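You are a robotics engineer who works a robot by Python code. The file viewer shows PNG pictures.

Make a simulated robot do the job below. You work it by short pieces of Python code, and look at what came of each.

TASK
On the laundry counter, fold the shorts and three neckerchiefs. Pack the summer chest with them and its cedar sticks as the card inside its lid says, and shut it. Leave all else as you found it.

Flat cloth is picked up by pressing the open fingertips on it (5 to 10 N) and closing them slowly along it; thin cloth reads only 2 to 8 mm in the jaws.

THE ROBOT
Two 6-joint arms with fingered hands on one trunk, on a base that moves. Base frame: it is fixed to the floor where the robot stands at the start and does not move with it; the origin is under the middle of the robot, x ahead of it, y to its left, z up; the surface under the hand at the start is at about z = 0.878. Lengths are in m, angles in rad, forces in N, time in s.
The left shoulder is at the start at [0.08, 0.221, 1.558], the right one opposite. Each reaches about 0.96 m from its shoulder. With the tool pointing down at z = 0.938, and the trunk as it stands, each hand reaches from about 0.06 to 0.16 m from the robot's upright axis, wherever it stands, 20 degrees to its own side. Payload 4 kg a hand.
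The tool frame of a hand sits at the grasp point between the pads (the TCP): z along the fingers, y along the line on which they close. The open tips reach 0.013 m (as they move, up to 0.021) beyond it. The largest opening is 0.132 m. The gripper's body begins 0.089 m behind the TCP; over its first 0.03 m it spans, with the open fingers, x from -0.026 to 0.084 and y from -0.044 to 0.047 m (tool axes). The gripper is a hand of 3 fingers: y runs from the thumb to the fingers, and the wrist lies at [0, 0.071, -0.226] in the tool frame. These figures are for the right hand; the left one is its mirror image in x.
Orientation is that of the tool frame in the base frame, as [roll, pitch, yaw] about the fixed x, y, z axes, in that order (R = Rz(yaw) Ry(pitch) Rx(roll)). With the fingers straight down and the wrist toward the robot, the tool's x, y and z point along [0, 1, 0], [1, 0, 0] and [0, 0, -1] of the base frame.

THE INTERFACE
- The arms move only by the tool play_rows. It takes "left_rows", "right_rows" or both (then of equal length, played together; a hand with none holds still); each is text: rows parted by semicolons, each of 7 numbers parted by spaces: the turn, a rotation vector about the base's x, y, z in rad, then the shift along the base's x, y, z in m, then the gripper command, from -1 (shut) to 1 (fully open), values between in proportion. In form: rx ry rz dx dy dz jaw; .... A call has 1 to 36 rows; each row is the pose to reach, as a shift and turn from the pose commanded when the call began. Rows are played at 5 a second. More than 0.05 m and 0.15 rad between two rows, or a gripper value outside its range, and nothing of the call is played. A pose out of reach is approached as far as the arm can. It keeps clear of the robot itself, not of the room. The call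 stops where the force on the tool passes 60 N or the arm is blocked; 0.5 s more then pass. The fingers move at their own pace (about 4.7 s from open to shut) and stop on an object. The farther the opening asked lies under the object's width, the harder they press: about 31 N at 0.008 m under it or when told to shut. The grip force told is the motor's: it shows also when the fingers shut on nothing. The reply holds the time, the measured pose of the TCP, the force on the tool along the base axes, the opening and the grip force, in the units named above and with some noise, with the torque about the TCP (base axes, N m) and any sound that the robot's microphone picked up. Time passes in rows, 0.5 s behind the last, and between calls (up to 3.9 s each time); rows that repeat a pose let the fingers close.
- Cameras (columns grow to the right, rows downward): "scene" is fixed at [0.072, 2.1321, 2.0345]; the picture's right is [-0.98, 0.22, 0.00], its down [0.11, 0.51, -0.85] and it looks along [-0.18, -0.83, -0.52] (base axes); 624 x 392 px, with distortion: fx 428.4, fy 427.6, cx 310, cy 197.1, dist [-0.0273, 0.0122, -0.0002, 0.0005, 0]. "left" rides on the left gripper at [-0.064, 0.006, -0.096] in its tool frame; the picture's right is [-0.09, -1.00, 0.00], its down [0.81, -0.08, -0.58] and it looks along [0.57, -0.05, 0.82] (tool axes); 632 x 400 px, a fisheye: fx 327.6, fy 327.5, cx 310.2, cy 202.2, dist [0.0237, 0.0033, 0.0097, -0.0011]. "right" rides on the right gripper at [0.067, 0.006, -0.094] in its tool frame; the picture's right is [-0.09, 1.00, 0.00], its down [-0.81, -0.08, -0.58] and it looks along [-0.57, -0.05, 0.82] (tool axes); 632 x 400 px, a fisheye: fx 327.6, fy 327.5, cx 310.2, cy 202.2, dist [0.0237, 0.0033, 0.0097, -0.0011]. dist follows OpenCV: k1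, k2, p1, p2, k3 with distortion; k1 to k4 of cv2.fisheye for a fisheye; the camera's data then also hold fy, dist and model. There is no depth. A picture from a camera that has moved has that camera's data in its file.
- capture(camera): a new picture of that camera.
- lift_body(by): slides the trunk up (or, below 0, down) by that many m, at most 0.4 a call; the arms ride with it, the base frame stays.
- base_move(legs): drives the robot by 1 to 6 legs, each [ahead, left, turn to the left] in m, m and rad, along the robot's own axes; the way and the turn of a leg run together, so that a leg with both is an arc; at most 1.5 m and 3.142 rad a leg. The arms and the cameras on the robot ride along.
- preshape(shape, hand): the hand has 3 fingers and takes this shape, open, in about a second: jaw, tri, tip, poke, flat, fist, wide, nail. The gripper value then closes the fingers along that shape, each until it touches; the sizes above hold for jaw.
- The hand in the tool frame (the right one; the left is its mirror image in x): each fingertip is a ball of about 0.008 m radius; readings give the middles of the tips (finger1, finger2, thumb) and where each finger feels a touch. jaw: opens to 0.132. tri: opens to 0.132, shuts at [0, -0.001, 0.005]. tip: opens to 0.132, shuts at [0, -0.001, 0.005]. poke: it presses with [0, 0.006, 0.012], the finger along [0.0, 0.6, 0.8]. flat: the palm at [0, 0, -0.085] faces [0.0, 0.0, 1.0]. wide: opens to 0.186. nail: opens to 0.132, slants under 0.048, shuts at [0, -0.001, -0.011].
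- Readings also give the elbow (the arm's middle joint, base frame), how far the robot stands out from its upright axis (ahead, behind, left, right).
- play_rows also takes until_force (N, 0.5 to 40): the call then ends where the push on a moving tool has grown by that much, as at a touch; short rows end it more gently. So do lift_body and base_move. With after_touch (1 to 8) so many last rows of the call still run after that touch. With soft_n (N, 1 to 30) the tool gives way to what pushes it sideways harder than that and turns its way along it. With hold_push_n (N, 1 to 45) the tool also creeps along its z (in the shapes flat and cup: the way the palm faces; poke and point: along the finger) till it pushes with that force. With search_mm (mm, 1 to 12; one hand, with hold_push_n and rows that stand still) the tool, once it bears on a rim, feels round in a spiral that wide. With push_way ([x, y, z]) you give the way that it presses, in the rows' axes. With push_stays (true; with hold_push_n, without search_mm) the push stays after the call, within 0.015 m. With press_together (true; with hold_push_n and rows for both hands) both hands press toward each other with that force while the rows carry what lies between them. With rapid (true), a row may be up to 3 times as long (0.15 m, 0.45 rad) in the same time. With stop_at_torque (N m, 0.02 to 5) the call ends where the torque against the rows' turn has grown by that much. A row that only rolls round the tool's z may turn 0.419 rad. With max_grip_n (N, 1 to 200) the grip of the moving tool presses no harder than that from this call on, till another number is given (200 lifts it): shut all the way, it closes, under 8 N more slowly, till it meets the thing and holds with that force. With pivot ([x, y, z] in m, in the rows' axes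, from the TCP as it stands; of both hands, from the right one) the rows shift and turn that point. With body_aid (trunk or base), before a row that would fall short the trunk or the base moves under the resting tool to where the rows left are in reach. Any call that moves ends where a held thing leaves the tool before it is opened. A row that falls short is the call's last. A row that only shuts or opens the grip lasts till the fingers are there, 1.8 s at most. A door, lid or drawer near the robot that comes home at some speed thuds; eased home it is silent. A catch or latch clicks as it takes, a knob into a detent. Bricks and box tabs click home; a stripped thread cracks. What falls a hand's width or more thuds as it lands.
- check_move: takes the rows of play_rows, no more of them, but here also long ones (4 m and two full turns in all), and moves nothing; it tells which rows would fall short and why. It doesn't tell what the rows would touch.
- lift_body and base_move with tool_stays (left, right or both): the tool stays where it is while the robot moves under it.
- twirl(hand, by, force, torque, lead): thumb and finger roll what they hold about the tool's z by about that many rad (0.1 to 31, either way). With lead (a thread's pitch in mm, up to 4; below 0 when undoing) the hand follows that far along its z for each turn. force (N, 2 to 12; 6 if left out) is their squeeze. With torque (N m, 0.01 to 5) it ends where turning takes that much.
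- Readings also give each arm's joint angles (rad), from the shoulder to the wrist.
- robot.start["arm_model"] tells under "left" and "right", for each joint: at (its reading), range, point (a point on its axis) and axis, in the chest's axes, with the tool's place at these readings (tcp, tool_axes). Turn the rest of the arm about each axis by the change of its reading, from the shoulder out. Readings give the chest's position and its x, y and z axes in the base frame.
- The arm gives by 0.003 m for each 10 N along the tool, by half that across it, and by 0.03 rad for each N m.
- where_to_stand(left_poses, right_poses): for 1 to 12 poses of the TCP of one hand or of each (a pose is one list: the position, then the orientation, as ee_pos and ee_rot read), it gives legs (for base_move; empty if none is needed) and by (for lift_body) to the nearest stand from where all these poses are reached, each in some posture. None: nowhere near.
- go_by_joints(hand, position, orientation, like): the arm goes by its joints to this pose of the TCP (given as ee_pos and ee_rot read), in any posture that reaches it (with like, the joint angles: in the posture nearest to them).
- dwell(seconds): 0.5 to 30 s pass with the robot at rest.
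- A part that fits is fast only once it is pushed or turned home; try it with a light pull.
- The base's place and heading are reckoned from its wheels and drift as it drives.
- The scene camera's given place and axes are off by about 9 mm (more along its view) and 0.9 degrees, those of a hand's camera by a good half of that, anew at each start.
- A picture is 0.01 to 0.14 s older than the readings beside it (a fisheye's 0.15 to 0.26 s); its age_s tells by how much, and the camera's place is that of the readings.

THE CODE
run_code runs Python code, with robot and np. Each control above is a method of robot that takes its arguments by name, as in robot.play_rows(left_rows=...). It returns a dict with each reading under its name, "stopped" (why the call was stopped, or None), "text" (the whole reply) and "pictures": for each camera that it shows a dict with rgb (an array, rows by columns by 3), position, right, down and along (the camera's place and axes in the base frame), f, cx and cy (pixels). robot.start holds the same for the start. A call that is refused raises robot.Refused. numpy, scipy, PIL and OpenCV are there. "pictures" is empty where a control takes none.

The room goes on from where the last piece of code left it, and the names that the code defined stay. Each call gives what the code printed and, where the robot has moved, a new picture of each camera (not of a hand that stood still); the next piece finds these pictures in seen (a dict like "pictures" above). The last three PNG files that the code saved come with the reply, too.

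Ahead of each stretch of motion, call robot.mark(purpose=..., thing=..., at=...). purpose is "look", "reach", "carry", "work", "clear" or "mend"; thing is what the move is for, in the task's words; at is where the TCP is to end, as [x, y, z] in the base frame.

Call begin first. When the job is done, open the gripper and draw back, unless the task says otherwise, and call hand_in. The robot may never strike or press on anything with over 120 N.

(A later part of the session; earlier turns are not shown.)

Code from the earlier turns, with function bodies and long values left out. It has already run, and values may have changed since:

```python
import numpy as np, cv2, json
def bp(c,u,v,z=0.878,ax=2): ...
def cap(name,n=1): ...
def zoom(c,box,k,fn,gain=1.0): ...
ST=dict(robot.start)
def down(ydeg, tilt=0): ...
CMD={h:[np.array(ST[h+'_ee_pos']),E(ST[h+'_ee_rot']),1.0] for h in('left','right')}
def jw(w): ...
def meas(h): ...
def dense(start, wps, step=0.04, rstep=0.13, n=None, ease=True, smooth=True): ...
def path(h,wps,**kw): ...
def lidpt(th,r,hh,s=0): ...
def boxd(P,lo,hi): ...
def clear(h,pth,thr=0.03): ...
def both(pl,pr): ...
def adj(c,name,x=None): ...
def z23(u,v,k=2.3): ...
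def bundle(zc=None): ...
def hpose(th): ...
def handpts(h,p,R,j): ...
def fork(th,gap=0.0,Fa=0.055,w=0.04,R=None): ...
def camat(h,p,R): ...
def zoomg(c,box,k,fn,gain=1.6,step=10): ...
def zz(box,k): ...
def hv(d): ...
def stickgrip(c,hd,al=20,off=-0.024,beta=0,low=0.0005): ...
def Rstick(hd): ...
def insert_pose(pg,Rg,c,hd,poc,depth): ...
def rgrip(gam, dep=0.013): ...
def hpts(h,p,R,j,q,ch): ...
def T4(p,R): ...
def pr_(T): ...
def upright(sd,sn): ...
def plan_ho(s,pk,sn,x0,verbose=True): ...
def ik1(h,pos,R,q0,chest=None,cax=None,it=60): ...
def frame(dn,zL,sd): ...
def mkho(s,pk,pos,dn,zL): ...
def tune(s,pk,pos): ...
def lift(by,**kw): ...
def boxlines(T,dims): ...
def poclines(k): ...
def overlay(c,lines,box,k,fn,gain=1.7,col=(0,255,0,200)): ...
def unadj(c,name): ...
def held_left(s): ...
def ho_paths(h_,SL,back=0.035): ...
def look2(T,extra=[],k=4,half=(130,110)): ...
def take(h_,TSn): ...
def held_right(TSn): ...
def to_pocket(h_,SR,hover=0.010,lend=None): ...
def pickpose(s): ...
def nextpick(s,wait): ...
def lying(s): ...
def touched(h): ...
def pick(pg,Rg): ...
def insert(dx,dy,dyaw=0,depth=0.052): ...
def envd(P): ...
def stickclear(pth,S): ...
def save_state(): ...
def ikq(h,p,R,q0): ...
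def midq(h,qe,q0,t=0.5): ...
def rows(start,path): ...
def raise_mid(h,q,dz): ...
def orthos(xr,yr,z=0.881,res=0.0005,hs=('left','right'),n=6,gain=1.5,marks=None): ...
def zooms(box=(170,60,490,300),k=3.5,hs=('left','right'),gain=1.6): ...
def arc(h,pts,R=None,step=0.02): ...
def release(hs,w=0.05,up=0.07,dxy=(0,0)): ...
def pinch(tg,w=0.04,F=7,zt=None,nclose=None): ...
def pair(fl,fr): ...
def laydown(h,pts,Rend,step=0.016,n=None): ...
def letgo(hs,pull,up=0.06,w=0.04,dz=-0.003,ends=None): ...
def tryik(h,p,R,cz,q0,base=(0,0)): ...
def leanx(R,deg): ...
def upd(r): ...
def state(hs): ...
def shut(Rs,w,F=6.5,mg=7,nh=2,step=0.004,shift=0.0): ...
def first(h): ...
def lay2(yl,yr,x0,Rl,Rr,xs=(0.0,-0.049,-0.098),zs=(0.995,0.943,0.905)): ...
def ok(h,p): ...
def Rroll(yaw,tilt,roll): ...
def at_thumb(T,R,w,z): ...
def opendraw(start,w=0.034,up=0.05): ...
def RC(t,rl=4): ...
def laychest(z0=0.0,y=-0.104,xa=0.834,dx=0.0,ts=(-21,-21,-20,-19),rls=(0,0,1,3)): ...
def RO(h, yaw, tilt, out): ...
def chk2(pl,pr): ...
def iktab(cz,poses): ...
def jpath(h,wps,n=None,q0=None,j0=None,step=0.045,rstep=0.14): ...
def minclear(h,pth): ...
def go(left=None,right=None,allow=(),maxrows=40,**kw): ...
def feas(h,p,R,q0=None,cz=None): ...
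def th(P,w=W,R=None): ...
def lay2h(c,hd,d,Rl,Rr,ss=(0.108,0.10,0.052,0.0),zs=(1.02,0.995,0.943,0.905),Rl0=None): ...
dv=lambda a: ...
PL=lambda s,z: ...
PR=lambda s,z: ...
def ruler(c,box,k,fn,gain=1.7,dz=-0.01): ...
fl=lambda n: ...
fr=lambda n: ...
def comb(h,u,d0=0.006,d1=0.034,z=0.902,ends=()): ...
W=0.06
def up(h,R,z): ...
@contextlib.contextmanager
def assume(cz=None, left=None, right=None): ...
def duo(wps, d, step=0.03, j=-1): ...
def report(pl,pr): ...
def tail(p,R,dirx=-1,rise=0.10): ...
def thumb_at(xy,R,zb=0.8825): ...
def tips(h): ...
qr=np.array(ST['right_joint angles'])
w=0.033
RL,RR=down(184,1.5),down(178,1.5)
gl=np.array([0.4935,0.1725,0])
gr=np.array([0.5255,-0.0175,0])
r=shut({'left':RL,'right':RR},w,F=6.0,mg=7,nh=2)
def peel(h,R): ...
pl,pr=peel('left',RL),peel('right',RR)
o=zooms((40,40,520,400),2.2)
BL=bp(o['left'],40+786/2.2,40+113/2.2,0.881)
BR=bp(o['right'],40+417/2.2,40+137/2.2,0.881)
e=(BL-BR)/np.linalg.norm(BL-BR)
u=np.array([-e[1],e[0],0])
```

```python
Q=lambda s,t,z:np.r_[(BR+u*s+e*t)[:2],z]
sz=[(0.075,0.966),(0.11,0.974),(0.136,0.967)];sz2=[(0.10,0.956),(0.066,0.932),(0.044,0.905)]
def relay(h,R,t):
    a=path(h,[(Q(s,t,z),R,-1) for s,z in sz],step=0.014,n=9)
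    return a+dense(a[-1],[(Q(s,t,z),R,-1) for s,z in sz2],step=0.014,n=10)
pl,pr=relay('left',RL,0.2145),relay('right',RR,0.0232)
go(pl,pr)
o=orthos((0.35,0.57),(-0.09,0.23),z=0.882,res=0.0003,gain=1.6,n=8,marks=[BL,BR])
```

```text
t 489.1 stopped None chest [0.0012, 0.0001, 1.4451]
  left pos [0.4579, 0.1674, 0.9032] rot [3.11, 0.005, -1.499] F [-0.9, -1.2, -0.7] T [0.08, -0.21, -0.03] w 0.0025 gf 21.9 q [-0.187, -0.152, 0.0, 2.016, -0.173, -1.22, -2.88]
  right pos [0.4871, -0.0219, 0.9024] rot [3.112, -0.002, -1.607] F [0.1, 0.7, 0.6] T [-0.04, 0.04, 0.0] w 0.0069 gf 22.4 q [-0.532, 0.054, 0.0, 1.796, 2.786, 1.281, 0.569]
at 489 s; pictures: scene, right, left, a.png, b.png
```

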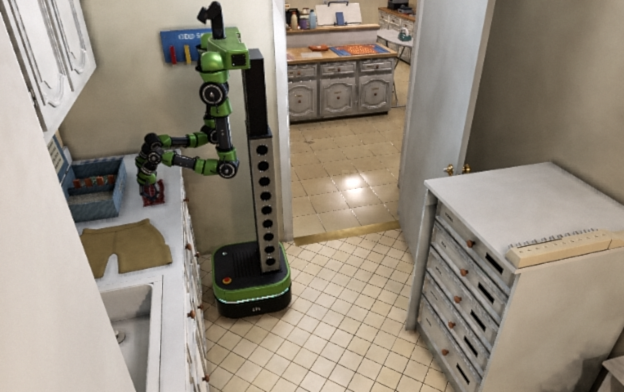

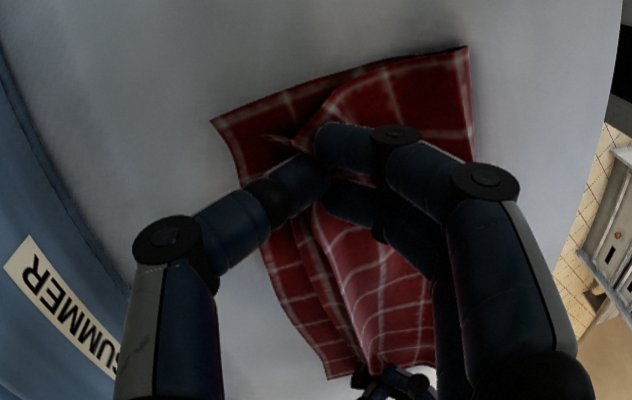

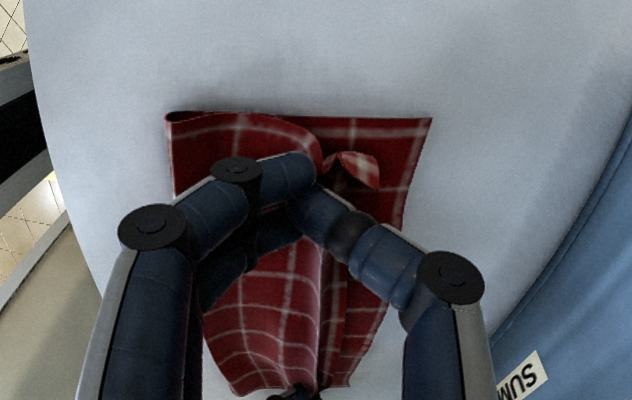

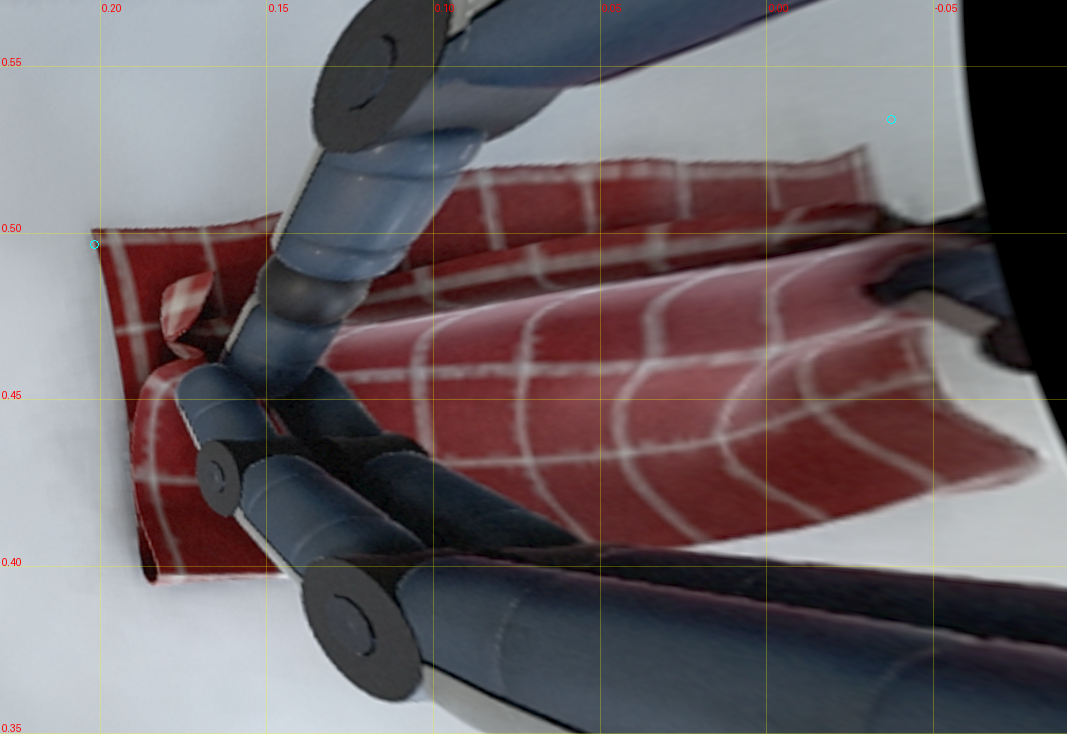

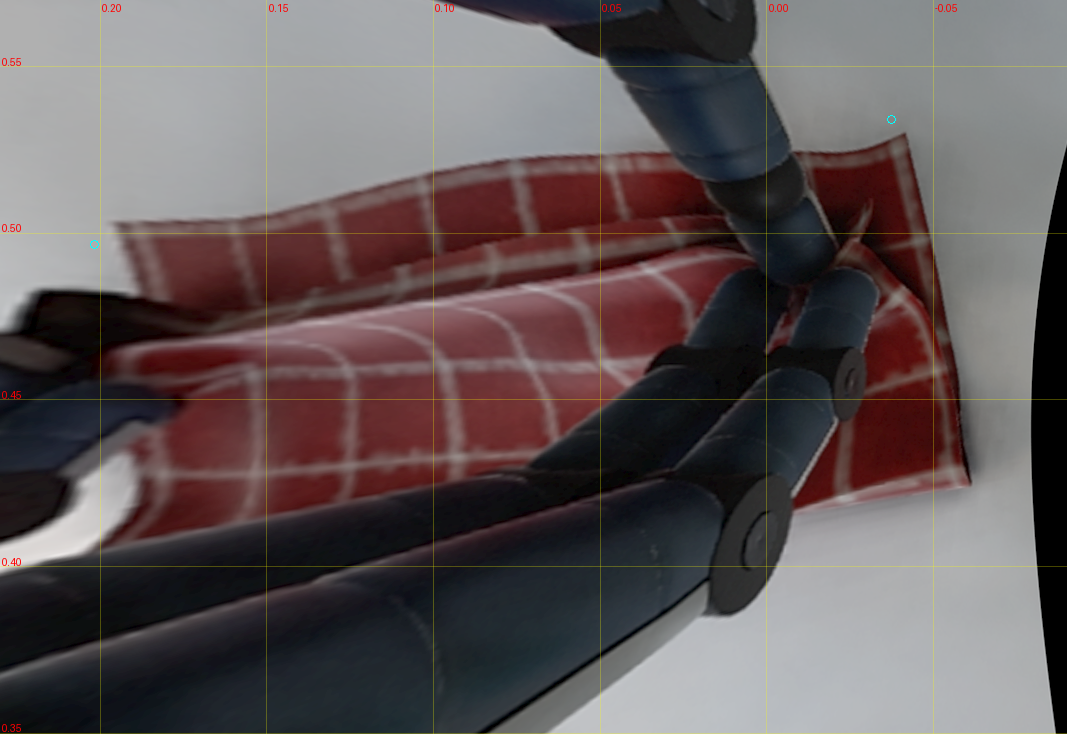

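```python
qr=np.array(ST['right_joint angles']);ql=np.array(ST['left_joint angles'])
print([(yaw,feas('right',np.array([0.472,0.072,0.893]),down(yaw,0.5),qr)) for yaw in (99,105,112,120)])
print([(yaw,feas('right',np.array([0.472,0.072,0.96]),down(yaw,0.5),qr)) for yaw in (99,105,112,120)])
for y in(0.09,0.04,0.0,-0.04): print(y,[(yaw,feas('left',np.array([0.485,y,0.893]),RO('left',yaw,1.5,1),ql) is not None) for yaw in (155,160,165,170,175,180)],[(yaw,feas('right',np.array([0.47,y-0.083,0.893]),down(yaw,1.5),qr) is not None) for yaw in (165,170,175,180,185)])
```

```text
[(99, None), (105, [-0.76, 0.38, 1.32, 2.49, 1.99, 1.88]), (112, [-0.77, 0.36, 1.36, 2.46, 1.93, 1.78]), (120, [-0.78, 0.33, 1.4, 2.45, 1.85, 1.66])]
[(99, None), (105, None), (112, None), (120, [-0.78, 0.36, 1.55, 2.4, 1.99, 1.54])]
0.09 [(155, False), (160, False), (165, False), (170, True), (175, True), (180, True)] [(165, True), (170, True), (175, True), (180, True), (185, True)]
0.04 [(155, False), (160, False), (165, True), (170, True), (175, True), (180, True)] [(165, True), (170, True), (175, True), (180, True), (185, False)]
0.0 [(155, False), (160, True), (165, True), (170, True), (175, True), (180, True)] [(165, True), (170, True), (175, True), (180, False), (185, False)]
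-0.04 [(155, True), (160, True), (165, True), (170, True), (175, True), (180, True)] [(165, True), (170, True), (175, False), (180, False), (185, False)]
at 489 s; pictures: none, as the robot has not moved
```

```python
def opn(h,u):
    p,R,j=CMD[h];u=np.array(u,float)
    return [(p+[0,0,-0.001],R,jw(0.012)),(p+u*0.002+[0,0,-0.001],R,jw(0.02)),(p+u*0.004,R,jw(0.027)),(p+u*0.006+[0,0,0.002],R,jw(0.033)),(p+u*0.008+[0,0,0.012],R,jw(0.038))]
robot.mark(purpose='clear',thing='red neckerchief',at=list(CMD['left'][0]+[0,0,0.125]))
go(opn('left',-u),opn('right',-u),show=False)
lift(0.115)
o=orthos((0.35,0.59),(-0.09,0.23),z=0.884,res=0.0003,gain=1.6,n=8,marks=[BL,BR])
```

```text
t 492.6 stopped None chest [0.0014, 0.0002, 1.56]
  left pos [0.4654, 0.1691, 1.0287] rot [3.11, 0.007, -1.499] F [-0.1, -0.1, -2.6] T [0.04, -0.14, -0.05] w 0.0375 gf 0.1 q [-0.178, -0.127, 0.0, 2.025, -0.168, -1.25, -2.896]
  right pos [0.4947, -0.0207, 1.0289] rot [3.112, -0.002, -1.607] F [0.2, -0.1, 0.0] T [-0.01, 0.04, 0.0] w 0.0373 gf 0.1 q [-0.525, 0.077, 0.0, 1.803, 2.791, 1.306, 0.553]
at 493 s; pictures: scene, right, left, a.png, b.png
```

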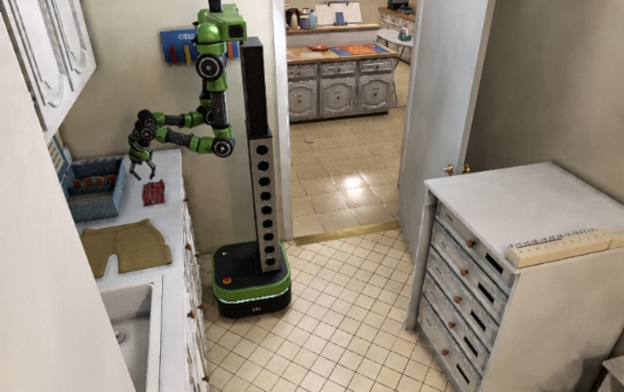

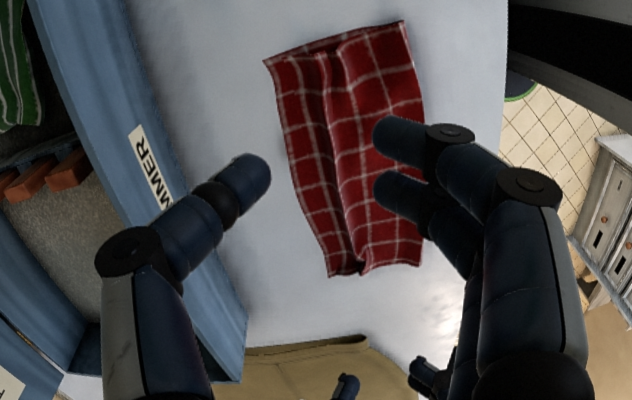

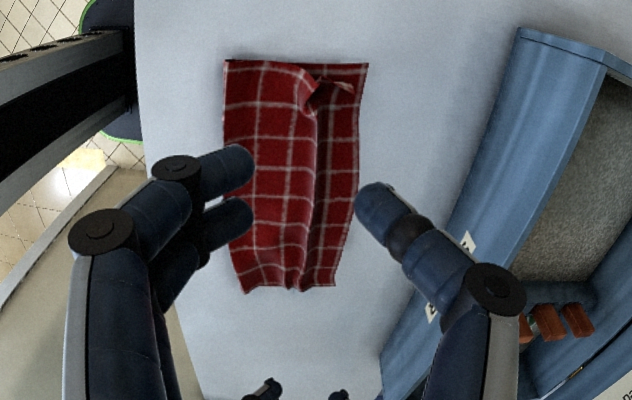

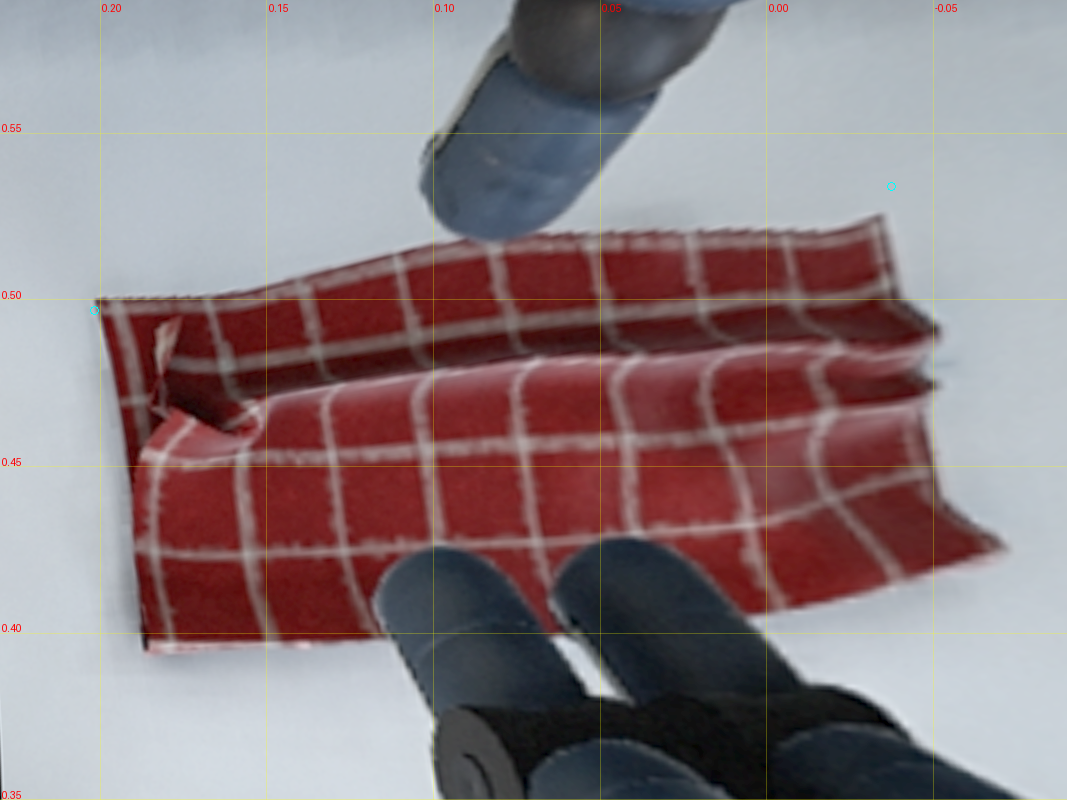

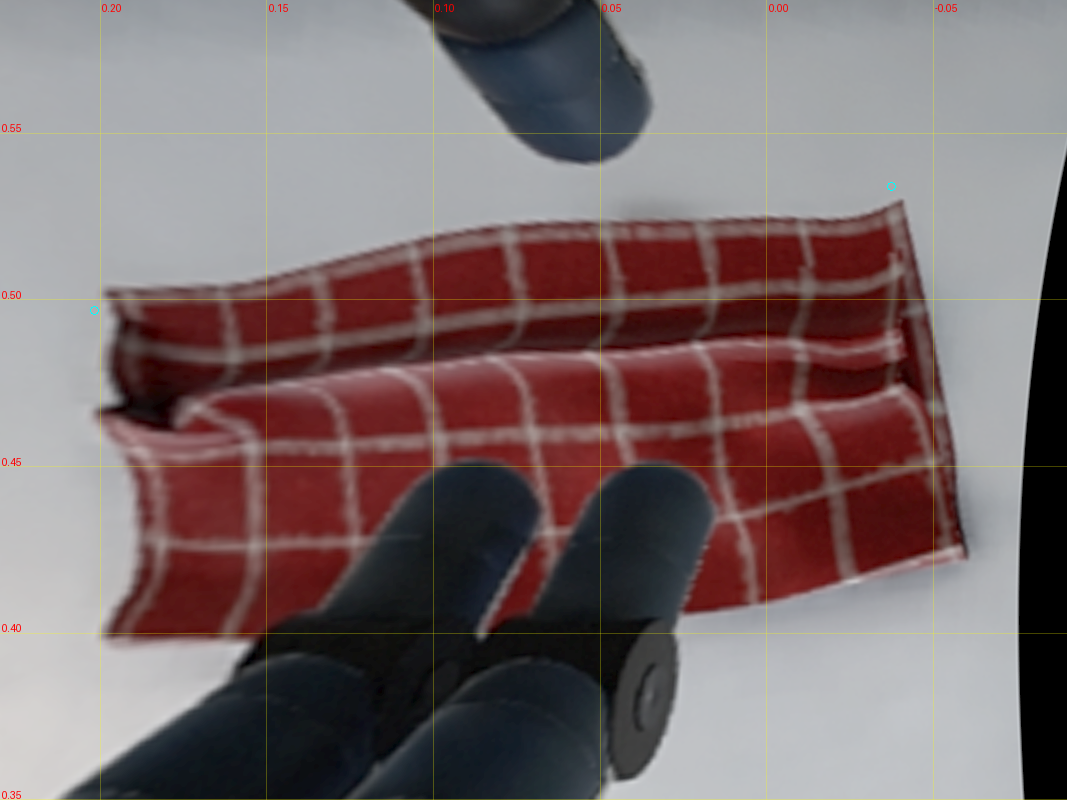

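```python
R0=down(100,0.5)
pr=path('right',[(Q(0.07,0.095,0.975),down(135,1),jw(0.09)),(Q(0.078,0.118,0.925),R0,jw(0.128)),(Q(0.075,0.118,0.900),R0,1)],n=19)
pl=path('left',[([0.46,0.265,1.03],down(195,1.5),jw(0.06))],n=7)
pr+=dense(pr[-1],[(Q(0.055,0.118,0.8985),R0,1),(Q(-0.022,0.118,0.898),R0,1)],step=0.012,ease=False)
pr+=dense(pr[-1],[(Q(-0.02,0.118,0.92),R0,1),(Q(0.05,0.12,0.935),R0,1)],step=0.03)
report(pl,pr);print(chk2((pl+[pl[-1]]*36)[:min(36,len(pr))],pr[:36]))
robot.mark(purpose='work',thing='red neckerchief',at=list(pr[-1][0]))
go(pl,pr)
o=orthos((0.35,0.59),(-0.09,0.23),z=0.884,res=0.0003,gain=1.6,n=8,marks=[BL,BR])
```

```text
left n 7 bad rows [] maxerr 0.0001 max dq 0.04 qend [ 0.09 -0.14  2.04 -0.12 -1.24 -2.97] q5 range -1.25 -1.24 wrist [0.4  0.17 1.26] [0.4  0.25 1.26]
     {}
right n 33 bad rows [27, 28, 29, 30, 31, 32] maxerr 1.3706 max dq 1.21 qend [-1.21  2.16  0.03  1.    1.84  3.  ] q5 range 1.32 2.01 wrist [ 0.29 -0.01  1.12] [0.54 0.33 1.97]
     {'counter': 0.007}
   arms apart: (0.033, 32, (np.int64(12), np.int64(13)))
right hand would fall short: row 28 (row 28: the arm is stretched; short by 0.006 m and 0.0 rad; no clear posture reaches the last pose from here; it does with the base 0.071 m ahead and 0.071 to the left; it does with the tool turned by [0.157, 0.209, 0.0] rad about the base axes; with body_aid the robot looks for a place from which the rows are in reach)
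right n 33 bad rows [27, 28, 29, 30, 31, 32] maxerr 1.3706 max dq 1.21 qend [-1.21  2.16  0.03  1.    1.84  3.  ] q5 range 1.32 2.01 wrist [ 0.29 -0.01  1.12] [0.54 0.33 1.97]
Traceback (most recent call last):
  File "code218", line 8, in <module>
    go(pl,pr)
    ~~^^^^^^^
  File "code135", line 26, in go
    if not ok(h,p): sim(h,p);raise RuntimeError('unreachable '+h)
                             ^^^^^^^^^^^^^^^^^^^^^^^^^^^^^^^^^^^^
RuntimeError: unreachable right
at 493 s; pictures: scene
```

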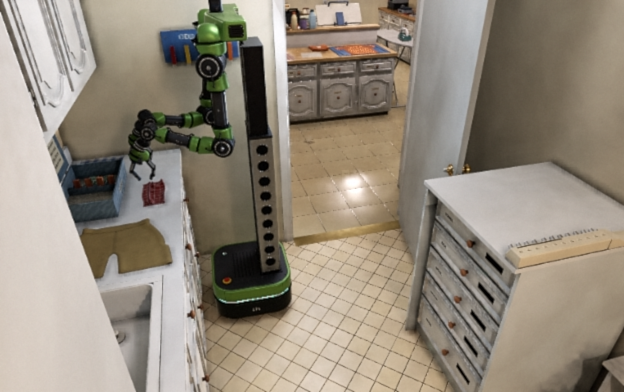

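```python
R0=down(101,0.5);Rk=RO('right',102,0.5,9);print(Rk[:,2])
pr=path('right',[(Q(0.07,0.095,0.975),down(135,1),jw(0.09)),(Q(0.078,0.118,0.925),R0,jw(0.128)),(Q(0.075,0.118,0.900),R0,1)],n=19)
pr+=dense(pr[-1],[(Q(0.055,0.118,0.899),RO('right',101,0.5,3),1),(Q(-0.016,0.118,0.899),Rk,1)],step=0.012,ease=False)
pr+=dense(pr[-1],[(Q(-0.012,0.118,0.92),Rk,1),(Q(0.05,0.12,0.935),R0,1)],step=0.03)
report(pl,pr);print(chk2((pl+[pl[-1]]*36)[:min(36,len(pr))],pr[:36]))
go(pl,pr)
o=orthos((0.35,0.59),(-0.09,0.23),z=0.884,res=0.0003,gain=1.6,n=8,marks=[BL,BR])
```

```text
[ 0.1512  0.041  -0.9877]
left n 7 bad rows [] maxerr 0.0001 max dq 0.04 qend [ 0.09 -0.14  2.04 -0.12 -1.24 -2.97] q5 range -1.25 -1.24 wrist [0.4  0.17 1.26] [0.4  0.25 1.26]
     {}
right n 31 bad rows [] maxerr 0.0002 max dq 0.11 qend [-0.77  0.41  1.08  2.55  1.85  2.09] q5 range 1.32 1.87 wrist [ 0.4  -0.01  1.12] [0.48 0.14 1.25]
     {'counter': 0.007}
   arms apart: (0.033, 30, (np.int64(12), np.int64(13)))
every row is in reach
t 499.4 stopped None chest [0.0014, 0.0007, 1.5601]
  left pos [0.4597, 0.2654, 1.031] rot [3.119, -0.002, -1.309] F [0.2, -0.5, -1.9] T [0.11, -0.09, -0.02] w 0.0598 gf 0.0 q [0.087, -0.152, 0.0, 2.053, -0.115, -1.234, -2.965]
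  right pos [0.4662, 0.0733, 0.9351] rot [3.136, 0.003, -2.951] F [0.4, 0.1, 0.2] T [-0.03, 0.07, -0.01] w 0.1311 gf 0.0 q [-0.773, 0.4, 0.0, 1.082, 2.55, 1.854, 2.094]
at 499 s; pictures: scene, right, left, a.png, b.png
```

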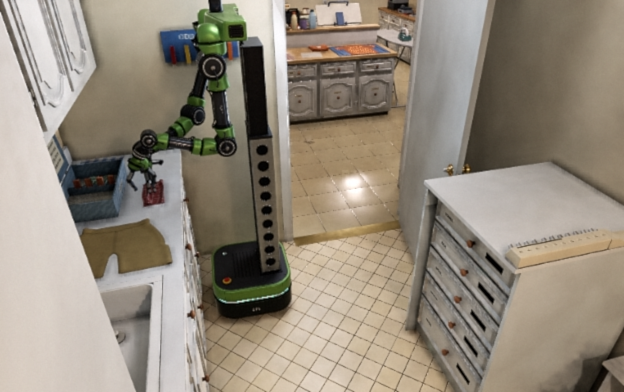

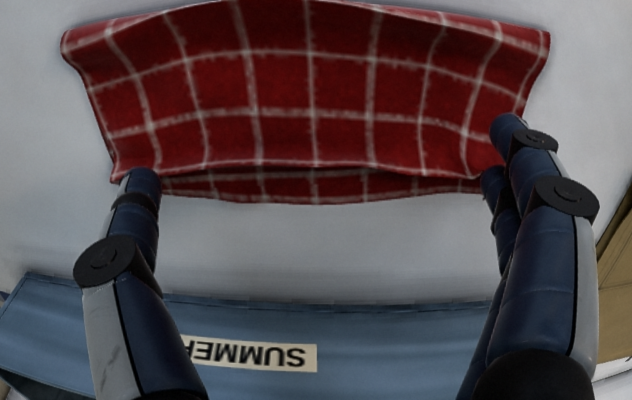

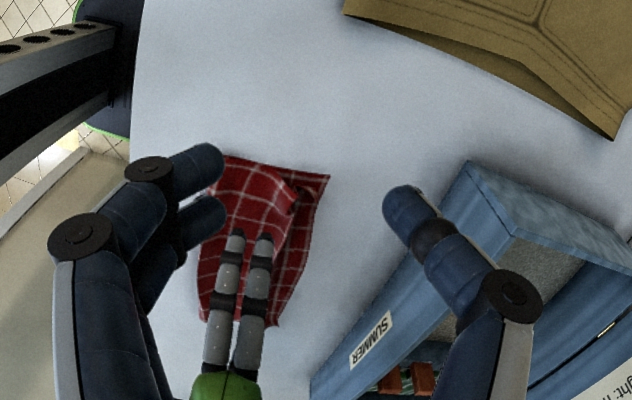

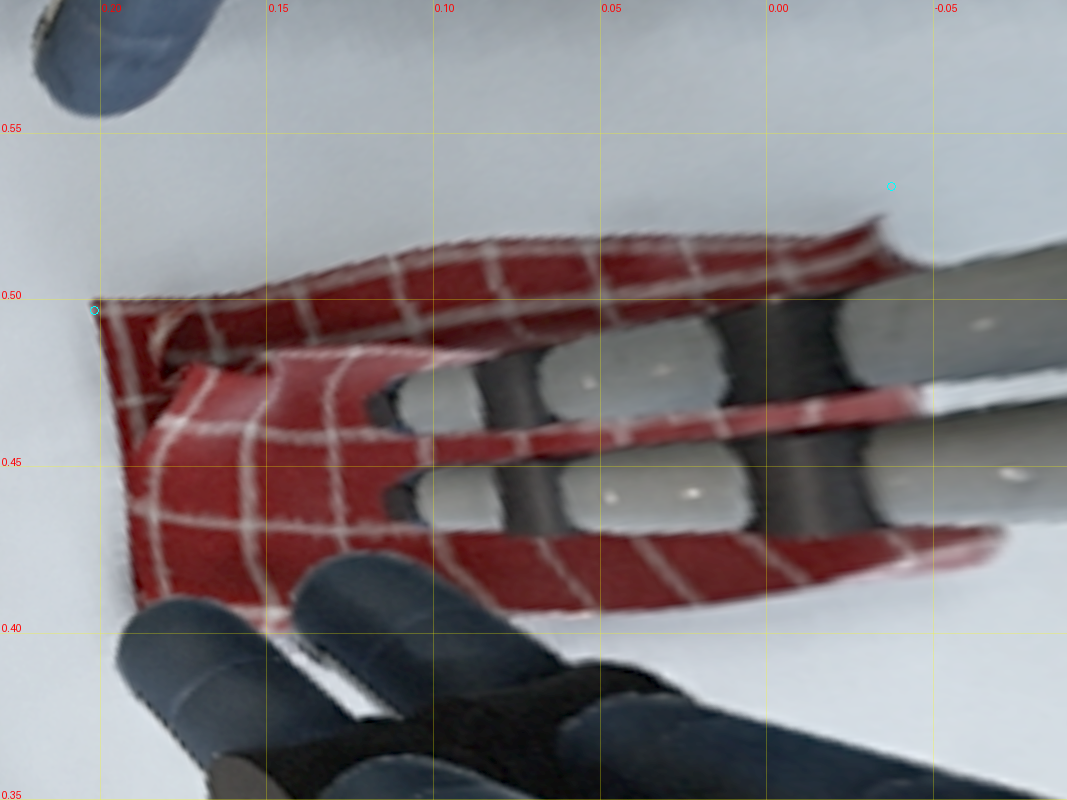

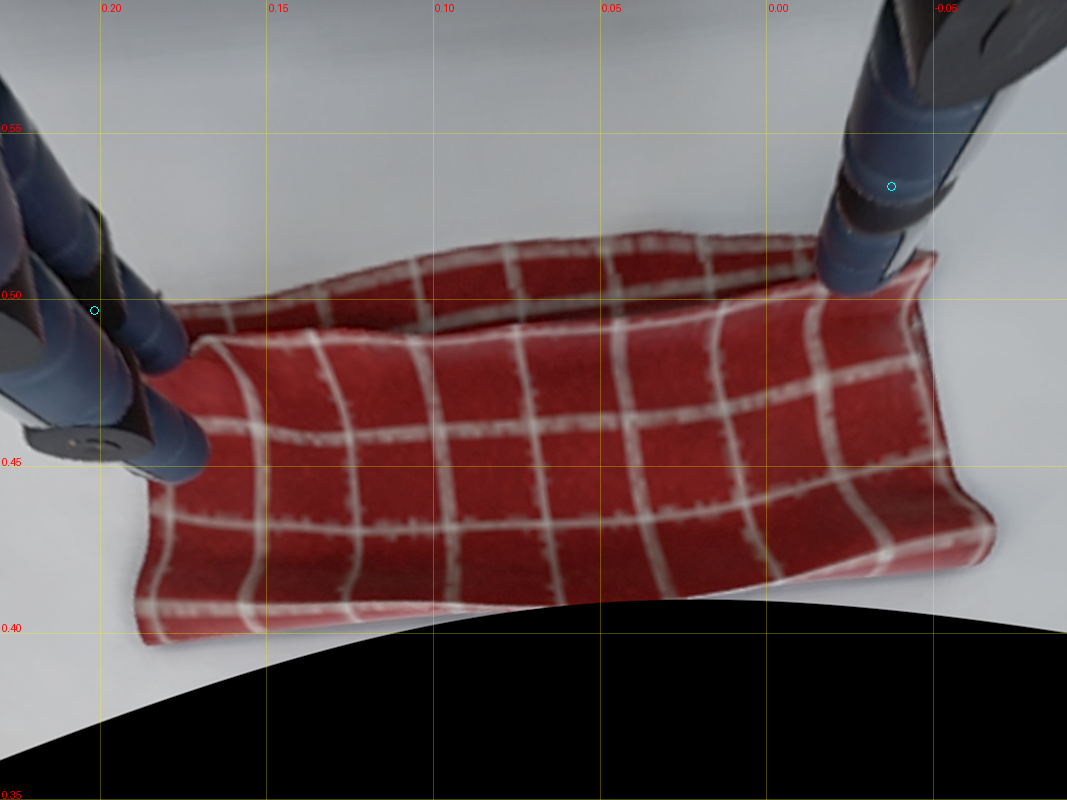

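```python
c0=Q(0.058,0.118,0.8945);print(c0)
robot.mark(purpose='work',thing='red neckerchief',at=[0.478,-0.045,0.893])
go(None,path('right',[(c0,R0,1)],step=0.022),show=False);state(['right'])
tw=[CMD['right']]*2+path('right',[([0.476,-0.045,0.8945],down(172,0.5),1)],rstep=0.085)
report(None,tw)
go(None,tw,hold_push_n=3)
o=orthos((0.32,0.64),(-0.2,0.12),z=0.884,res=0.00035)
```

```text
[0.4586 0.0702 0.8945]
  right z [0.4585, 0.0704, 0.8949] F [0.2, -0.1, 0.3] w 0.1311 gf 0.0 [[0.0117, 0.0747, 0.005], [-0.0122, 0.0738, 0.0049], [-0.0002, -0.0752, 0.0036]] {}
right n 18 bad rows [] maxerr 0.0000 max dq 0.11 qend [-0.51  0.    1.49  2.66  0.97  0.82] q5 range 0.97 1.75 wrist [ 0.41 -0.04  1.12] [0.45 0.14 1.12]
     {'counter': 0.004}
t 504.6 stopped None chest [0.0009, 0.0003, 1.5601]
  right pos [0.4761, -0.0446, 0.8914] rot [3.136, 0.0, -1.711] F [-0.5, 0.8, 2.5] T [-0.12, -0.09, -0.02] w 0.1297 gf 0.0 q [-0.517, 0.002, 0.0, 1.484, 2.646, 0.963, 0.834]
at 505 s; pictures: scene, right, a.png, b.png
```

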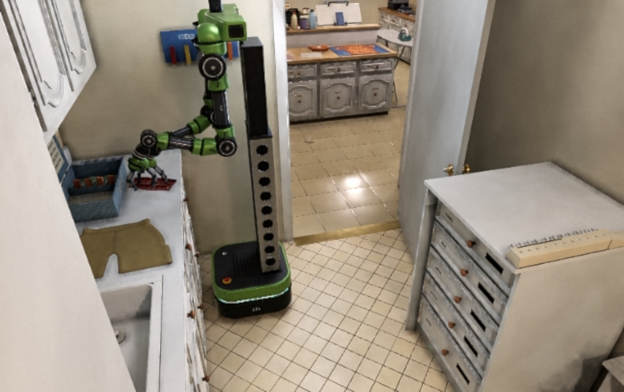

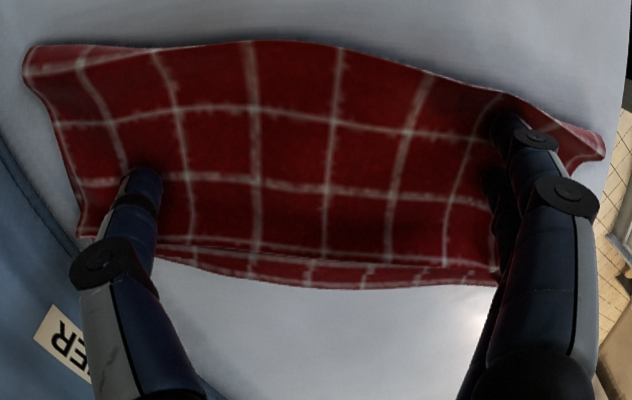

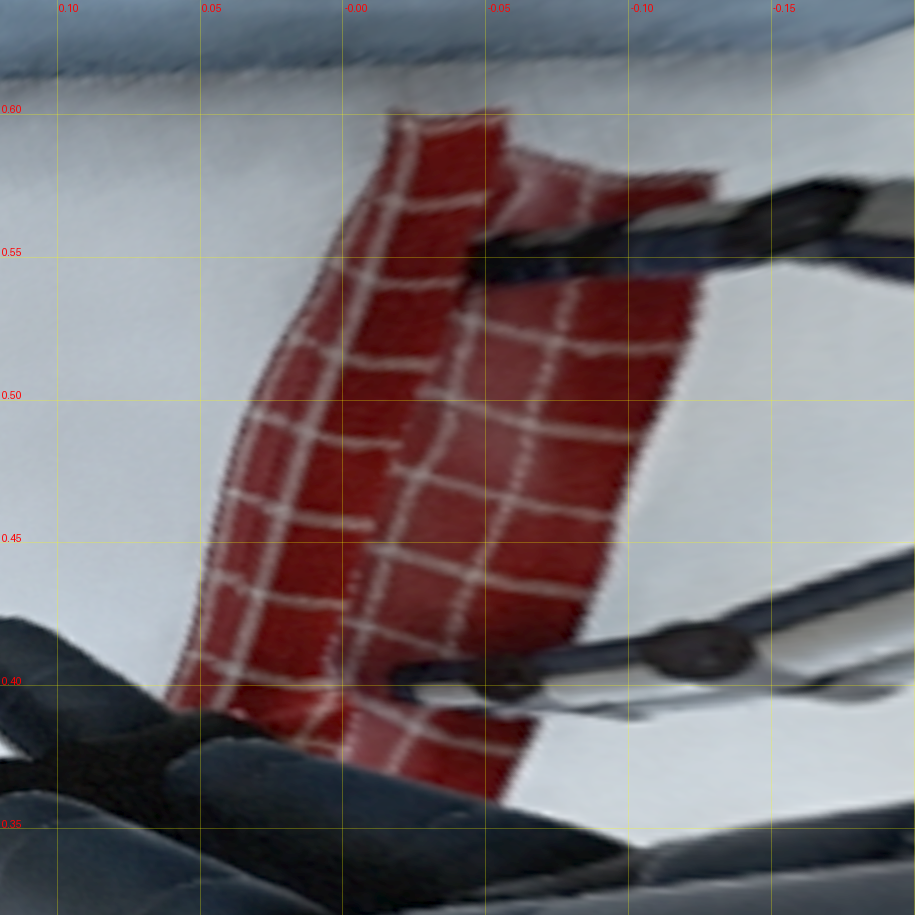

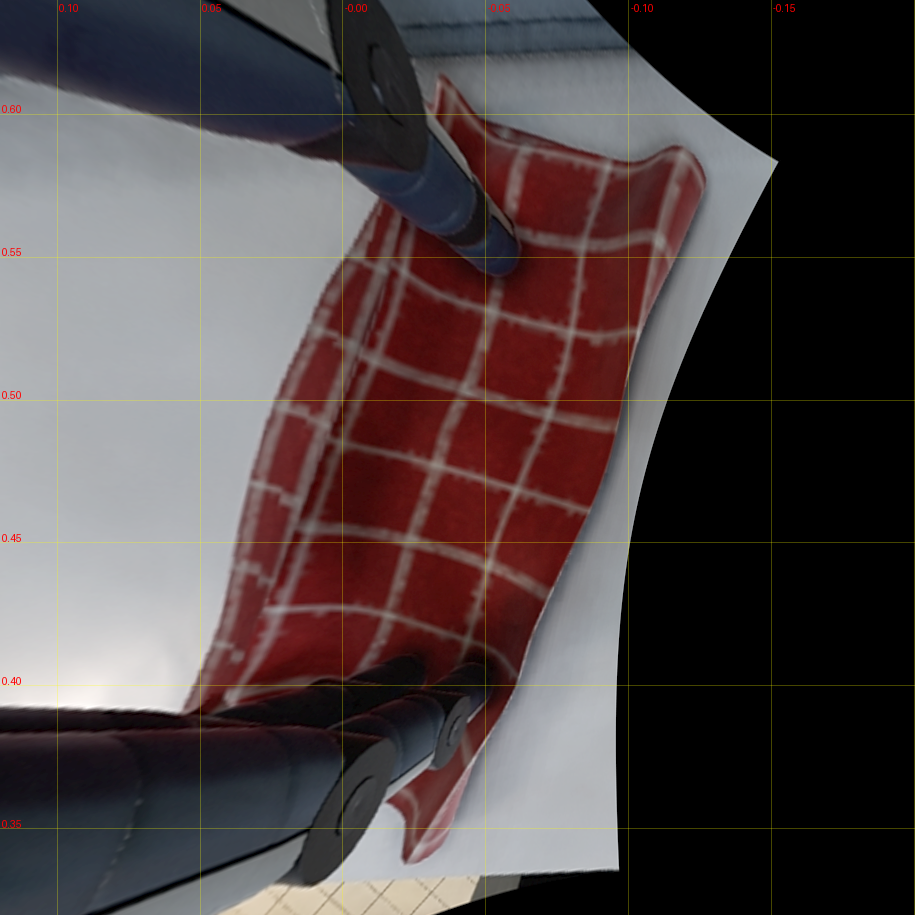

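```python
RL=RO('left',168,1.5,6);RR=RO('right',165,1.5,1.5)
gl=np.array([0.4855,0.0,0.0]);gr=np.array([0.4645,-0.073,0.0]);print(np.linalg.norm(gl-gr))
p=CMD['right'][0]
pr=path('right',[(p+[0,0,0.03],CMD['right'][1],jw(0.12)),(gr+[0,0,0.935],RR,jw(0.075)),(gr+[0,0,0.906],RR,jw(W))],n=15)
pl=path('left',[([0.48,0.09,0.985],RO('left',178,1.5,4),jw(W)),(gl+[0.002,0.008,0.945],RL,jw(W)),(gl+[0,0,0.908],RL,jw(W))],n=15)
report(pl,pr);t=chk2(pl,pr);print(t);assert 'every row' in t
robot.mark(purpose='reach',thing='red neckerchief',at=list(pl[-1][0]))
go(pl,pr)
o=orthos((0.33,0.62),(-0.15,0.08),z=0.887,res=0.00033,marks=[gl,gr]+list(tips('left'))+list(tips('right')))
```

```text
0.07596051605933175
left n 15 bad rows [] maxerr 0.0002 max dq 0.07 qend [-0.49  0.04  1.49 -0.12 -0.86 -2.78] q5 range -1.24 -0.86 wrist [0.4  0.04 1.13] [0.43 0.24 1.26]
     {'counter': 0.017}
right n 15 bad rows [] maxerr 0.0002 max dq 0.03 qend [-0.46 -0.05  1.59  2.67  1.04  0.87] q5 range 0.98 1.11 wrist [ 0.4  -0.06  1.12] [ 0.41 -0.03  1.16]
     {'counter': 0.005}
   arms apart: (-0.002, 14, (np.int64(13), np.int64(13)))
every row is in reach
t 508.2 stopped None chest [0.0012, -0.0001, 1.5601]
  left pos [0.4852, -0.0005, 0.909] rot [3.121, -0.108, -1.781] F [-0.6, -0.3, -1.8] T [0.05, -0.21, -0.01] w 0.0598 gf 0.1 q [-0.489, 0.033, 0.0, 1.497, -0.12, -0.855, -2.779]
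  right pos [0.4642, -0.0737, 0.9055] rot [3.115, 0.028, -1.835] F [0.3, 0.2, 0.3] T [-0.05, 0.05, -0.01] w 0.0598 gf 0.1 q [-0.459, -0.059, 0.0, 1.593, 2.663, 1.037, 0.874]
at 508 s; pictures: scene, right, left, a.png, b.png
```

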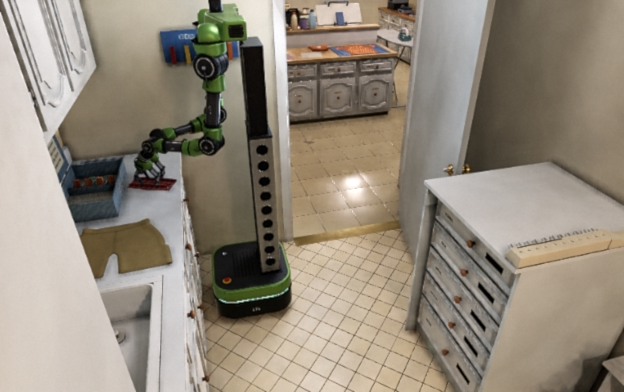

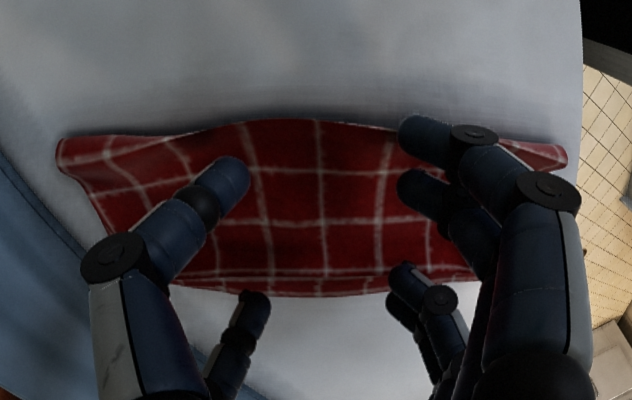

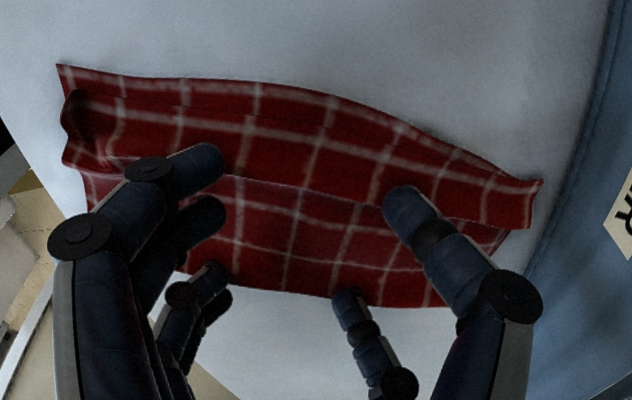

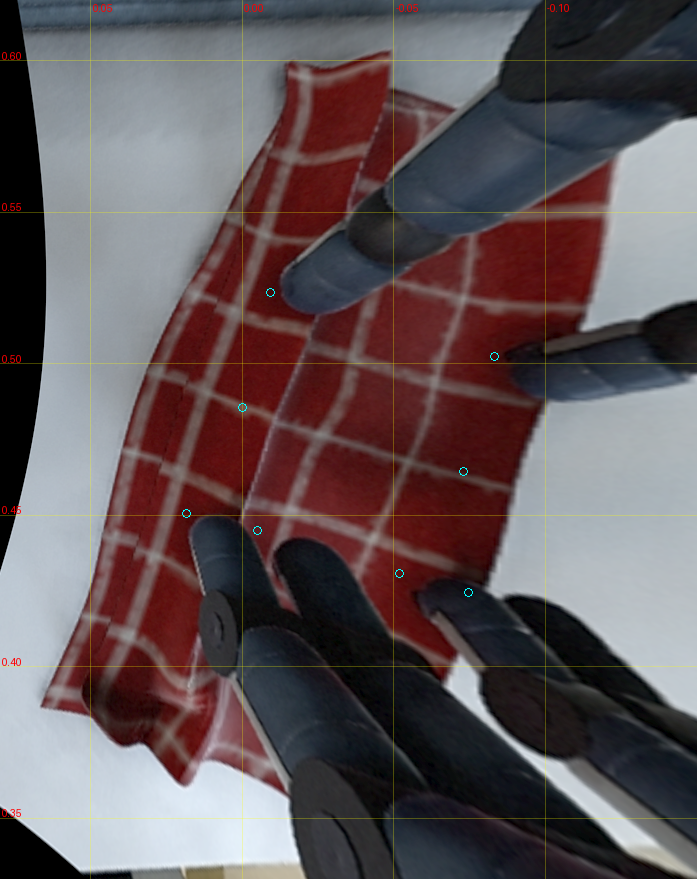

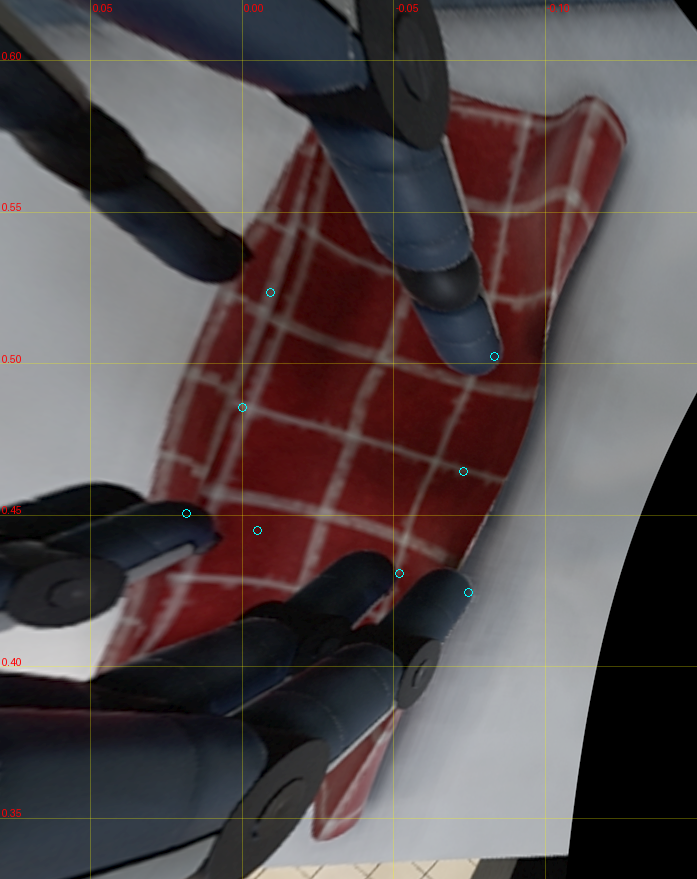

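```python
sh=np.array([0.0008,0.003,0])
robot.mark(purpose='reach',thing='red neckerchief',at=list(gl+sh+[0,0,0.893]))
go(path('left',[(gl+sh+[0,0,0.8965],RL,jw(W))],n=2),path('right',[(gr+sh+[0,0,0.8955],RR,jw(W))],n=2),show=False)
r=shut({'left':RL,'right':RR},W,F=6.5,mg=7,nh=3);assert not r['stopped']
robot.mark(purpose='work',thing='red neckerchief',at=list(gl+sh+[0,0,1.0]))
pl,pr=up('left',RL,1.005),up('right',RR,1.005)
go(pl,pr,max_grip_n=22,allow=('counter',))
o=zooms((100,20,560,400),2.3)
S=adj(cap('scene',10),'scene');zoom(S,(115,140,185,200),14,'c.png',1.3)
```

```text
stopped: None
  left z [0.486, 0.0012, 0.8917] F [-2.2, 0.9, 7.1] w 0.0138 gf 7.2 [[-0.0123, 0.0122, 0.0029], [0.0127, 0.0102, 0.0028], [-0.0001, -0.0101, 0.002]] {'left_mean force': [-2.15, 0.88, 5.78]}
  right z [0.465, -0.0693, 0.8908] F [-0.8, 0.6, 6.6] w 0.012 gf 7.4 [[0.0123, 0.0095, 0.0031], [-0.0117, 0.0111, 0.004], [0.0008, -0.0103, 0.0019]] {'right_mean force': [0.03, -0.18, 5.65]}
t 517.2 stopped None chest [0.0014, -0.0001, 1.5601]
  left pos [0.4857, 0.0019, 1.0013] rot [3.112, -0.112, -1.772] F [-0.8, -2.6, -2.7] T [-0.02, -0.14, -0.08] w 0.0076 gf 22.3 q [-0.482, 0.031, 0.0, 1.77, -0.098, -1.131, -2.812]
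  right pos [0.4649, -0.0698, 1.0018] rot [3.114, 0.028, -1.835] F [0.8, 2.8, -0.8] T [-0.1, 0.01, -0.02] w 0.0108 gf 22.2 q [-0.468, -0.054, 0.0, 1.869, 2.714, 1.293, 0.75]
at 518 s; pictures: scene, right, left, a.png, b.png, c.png
```

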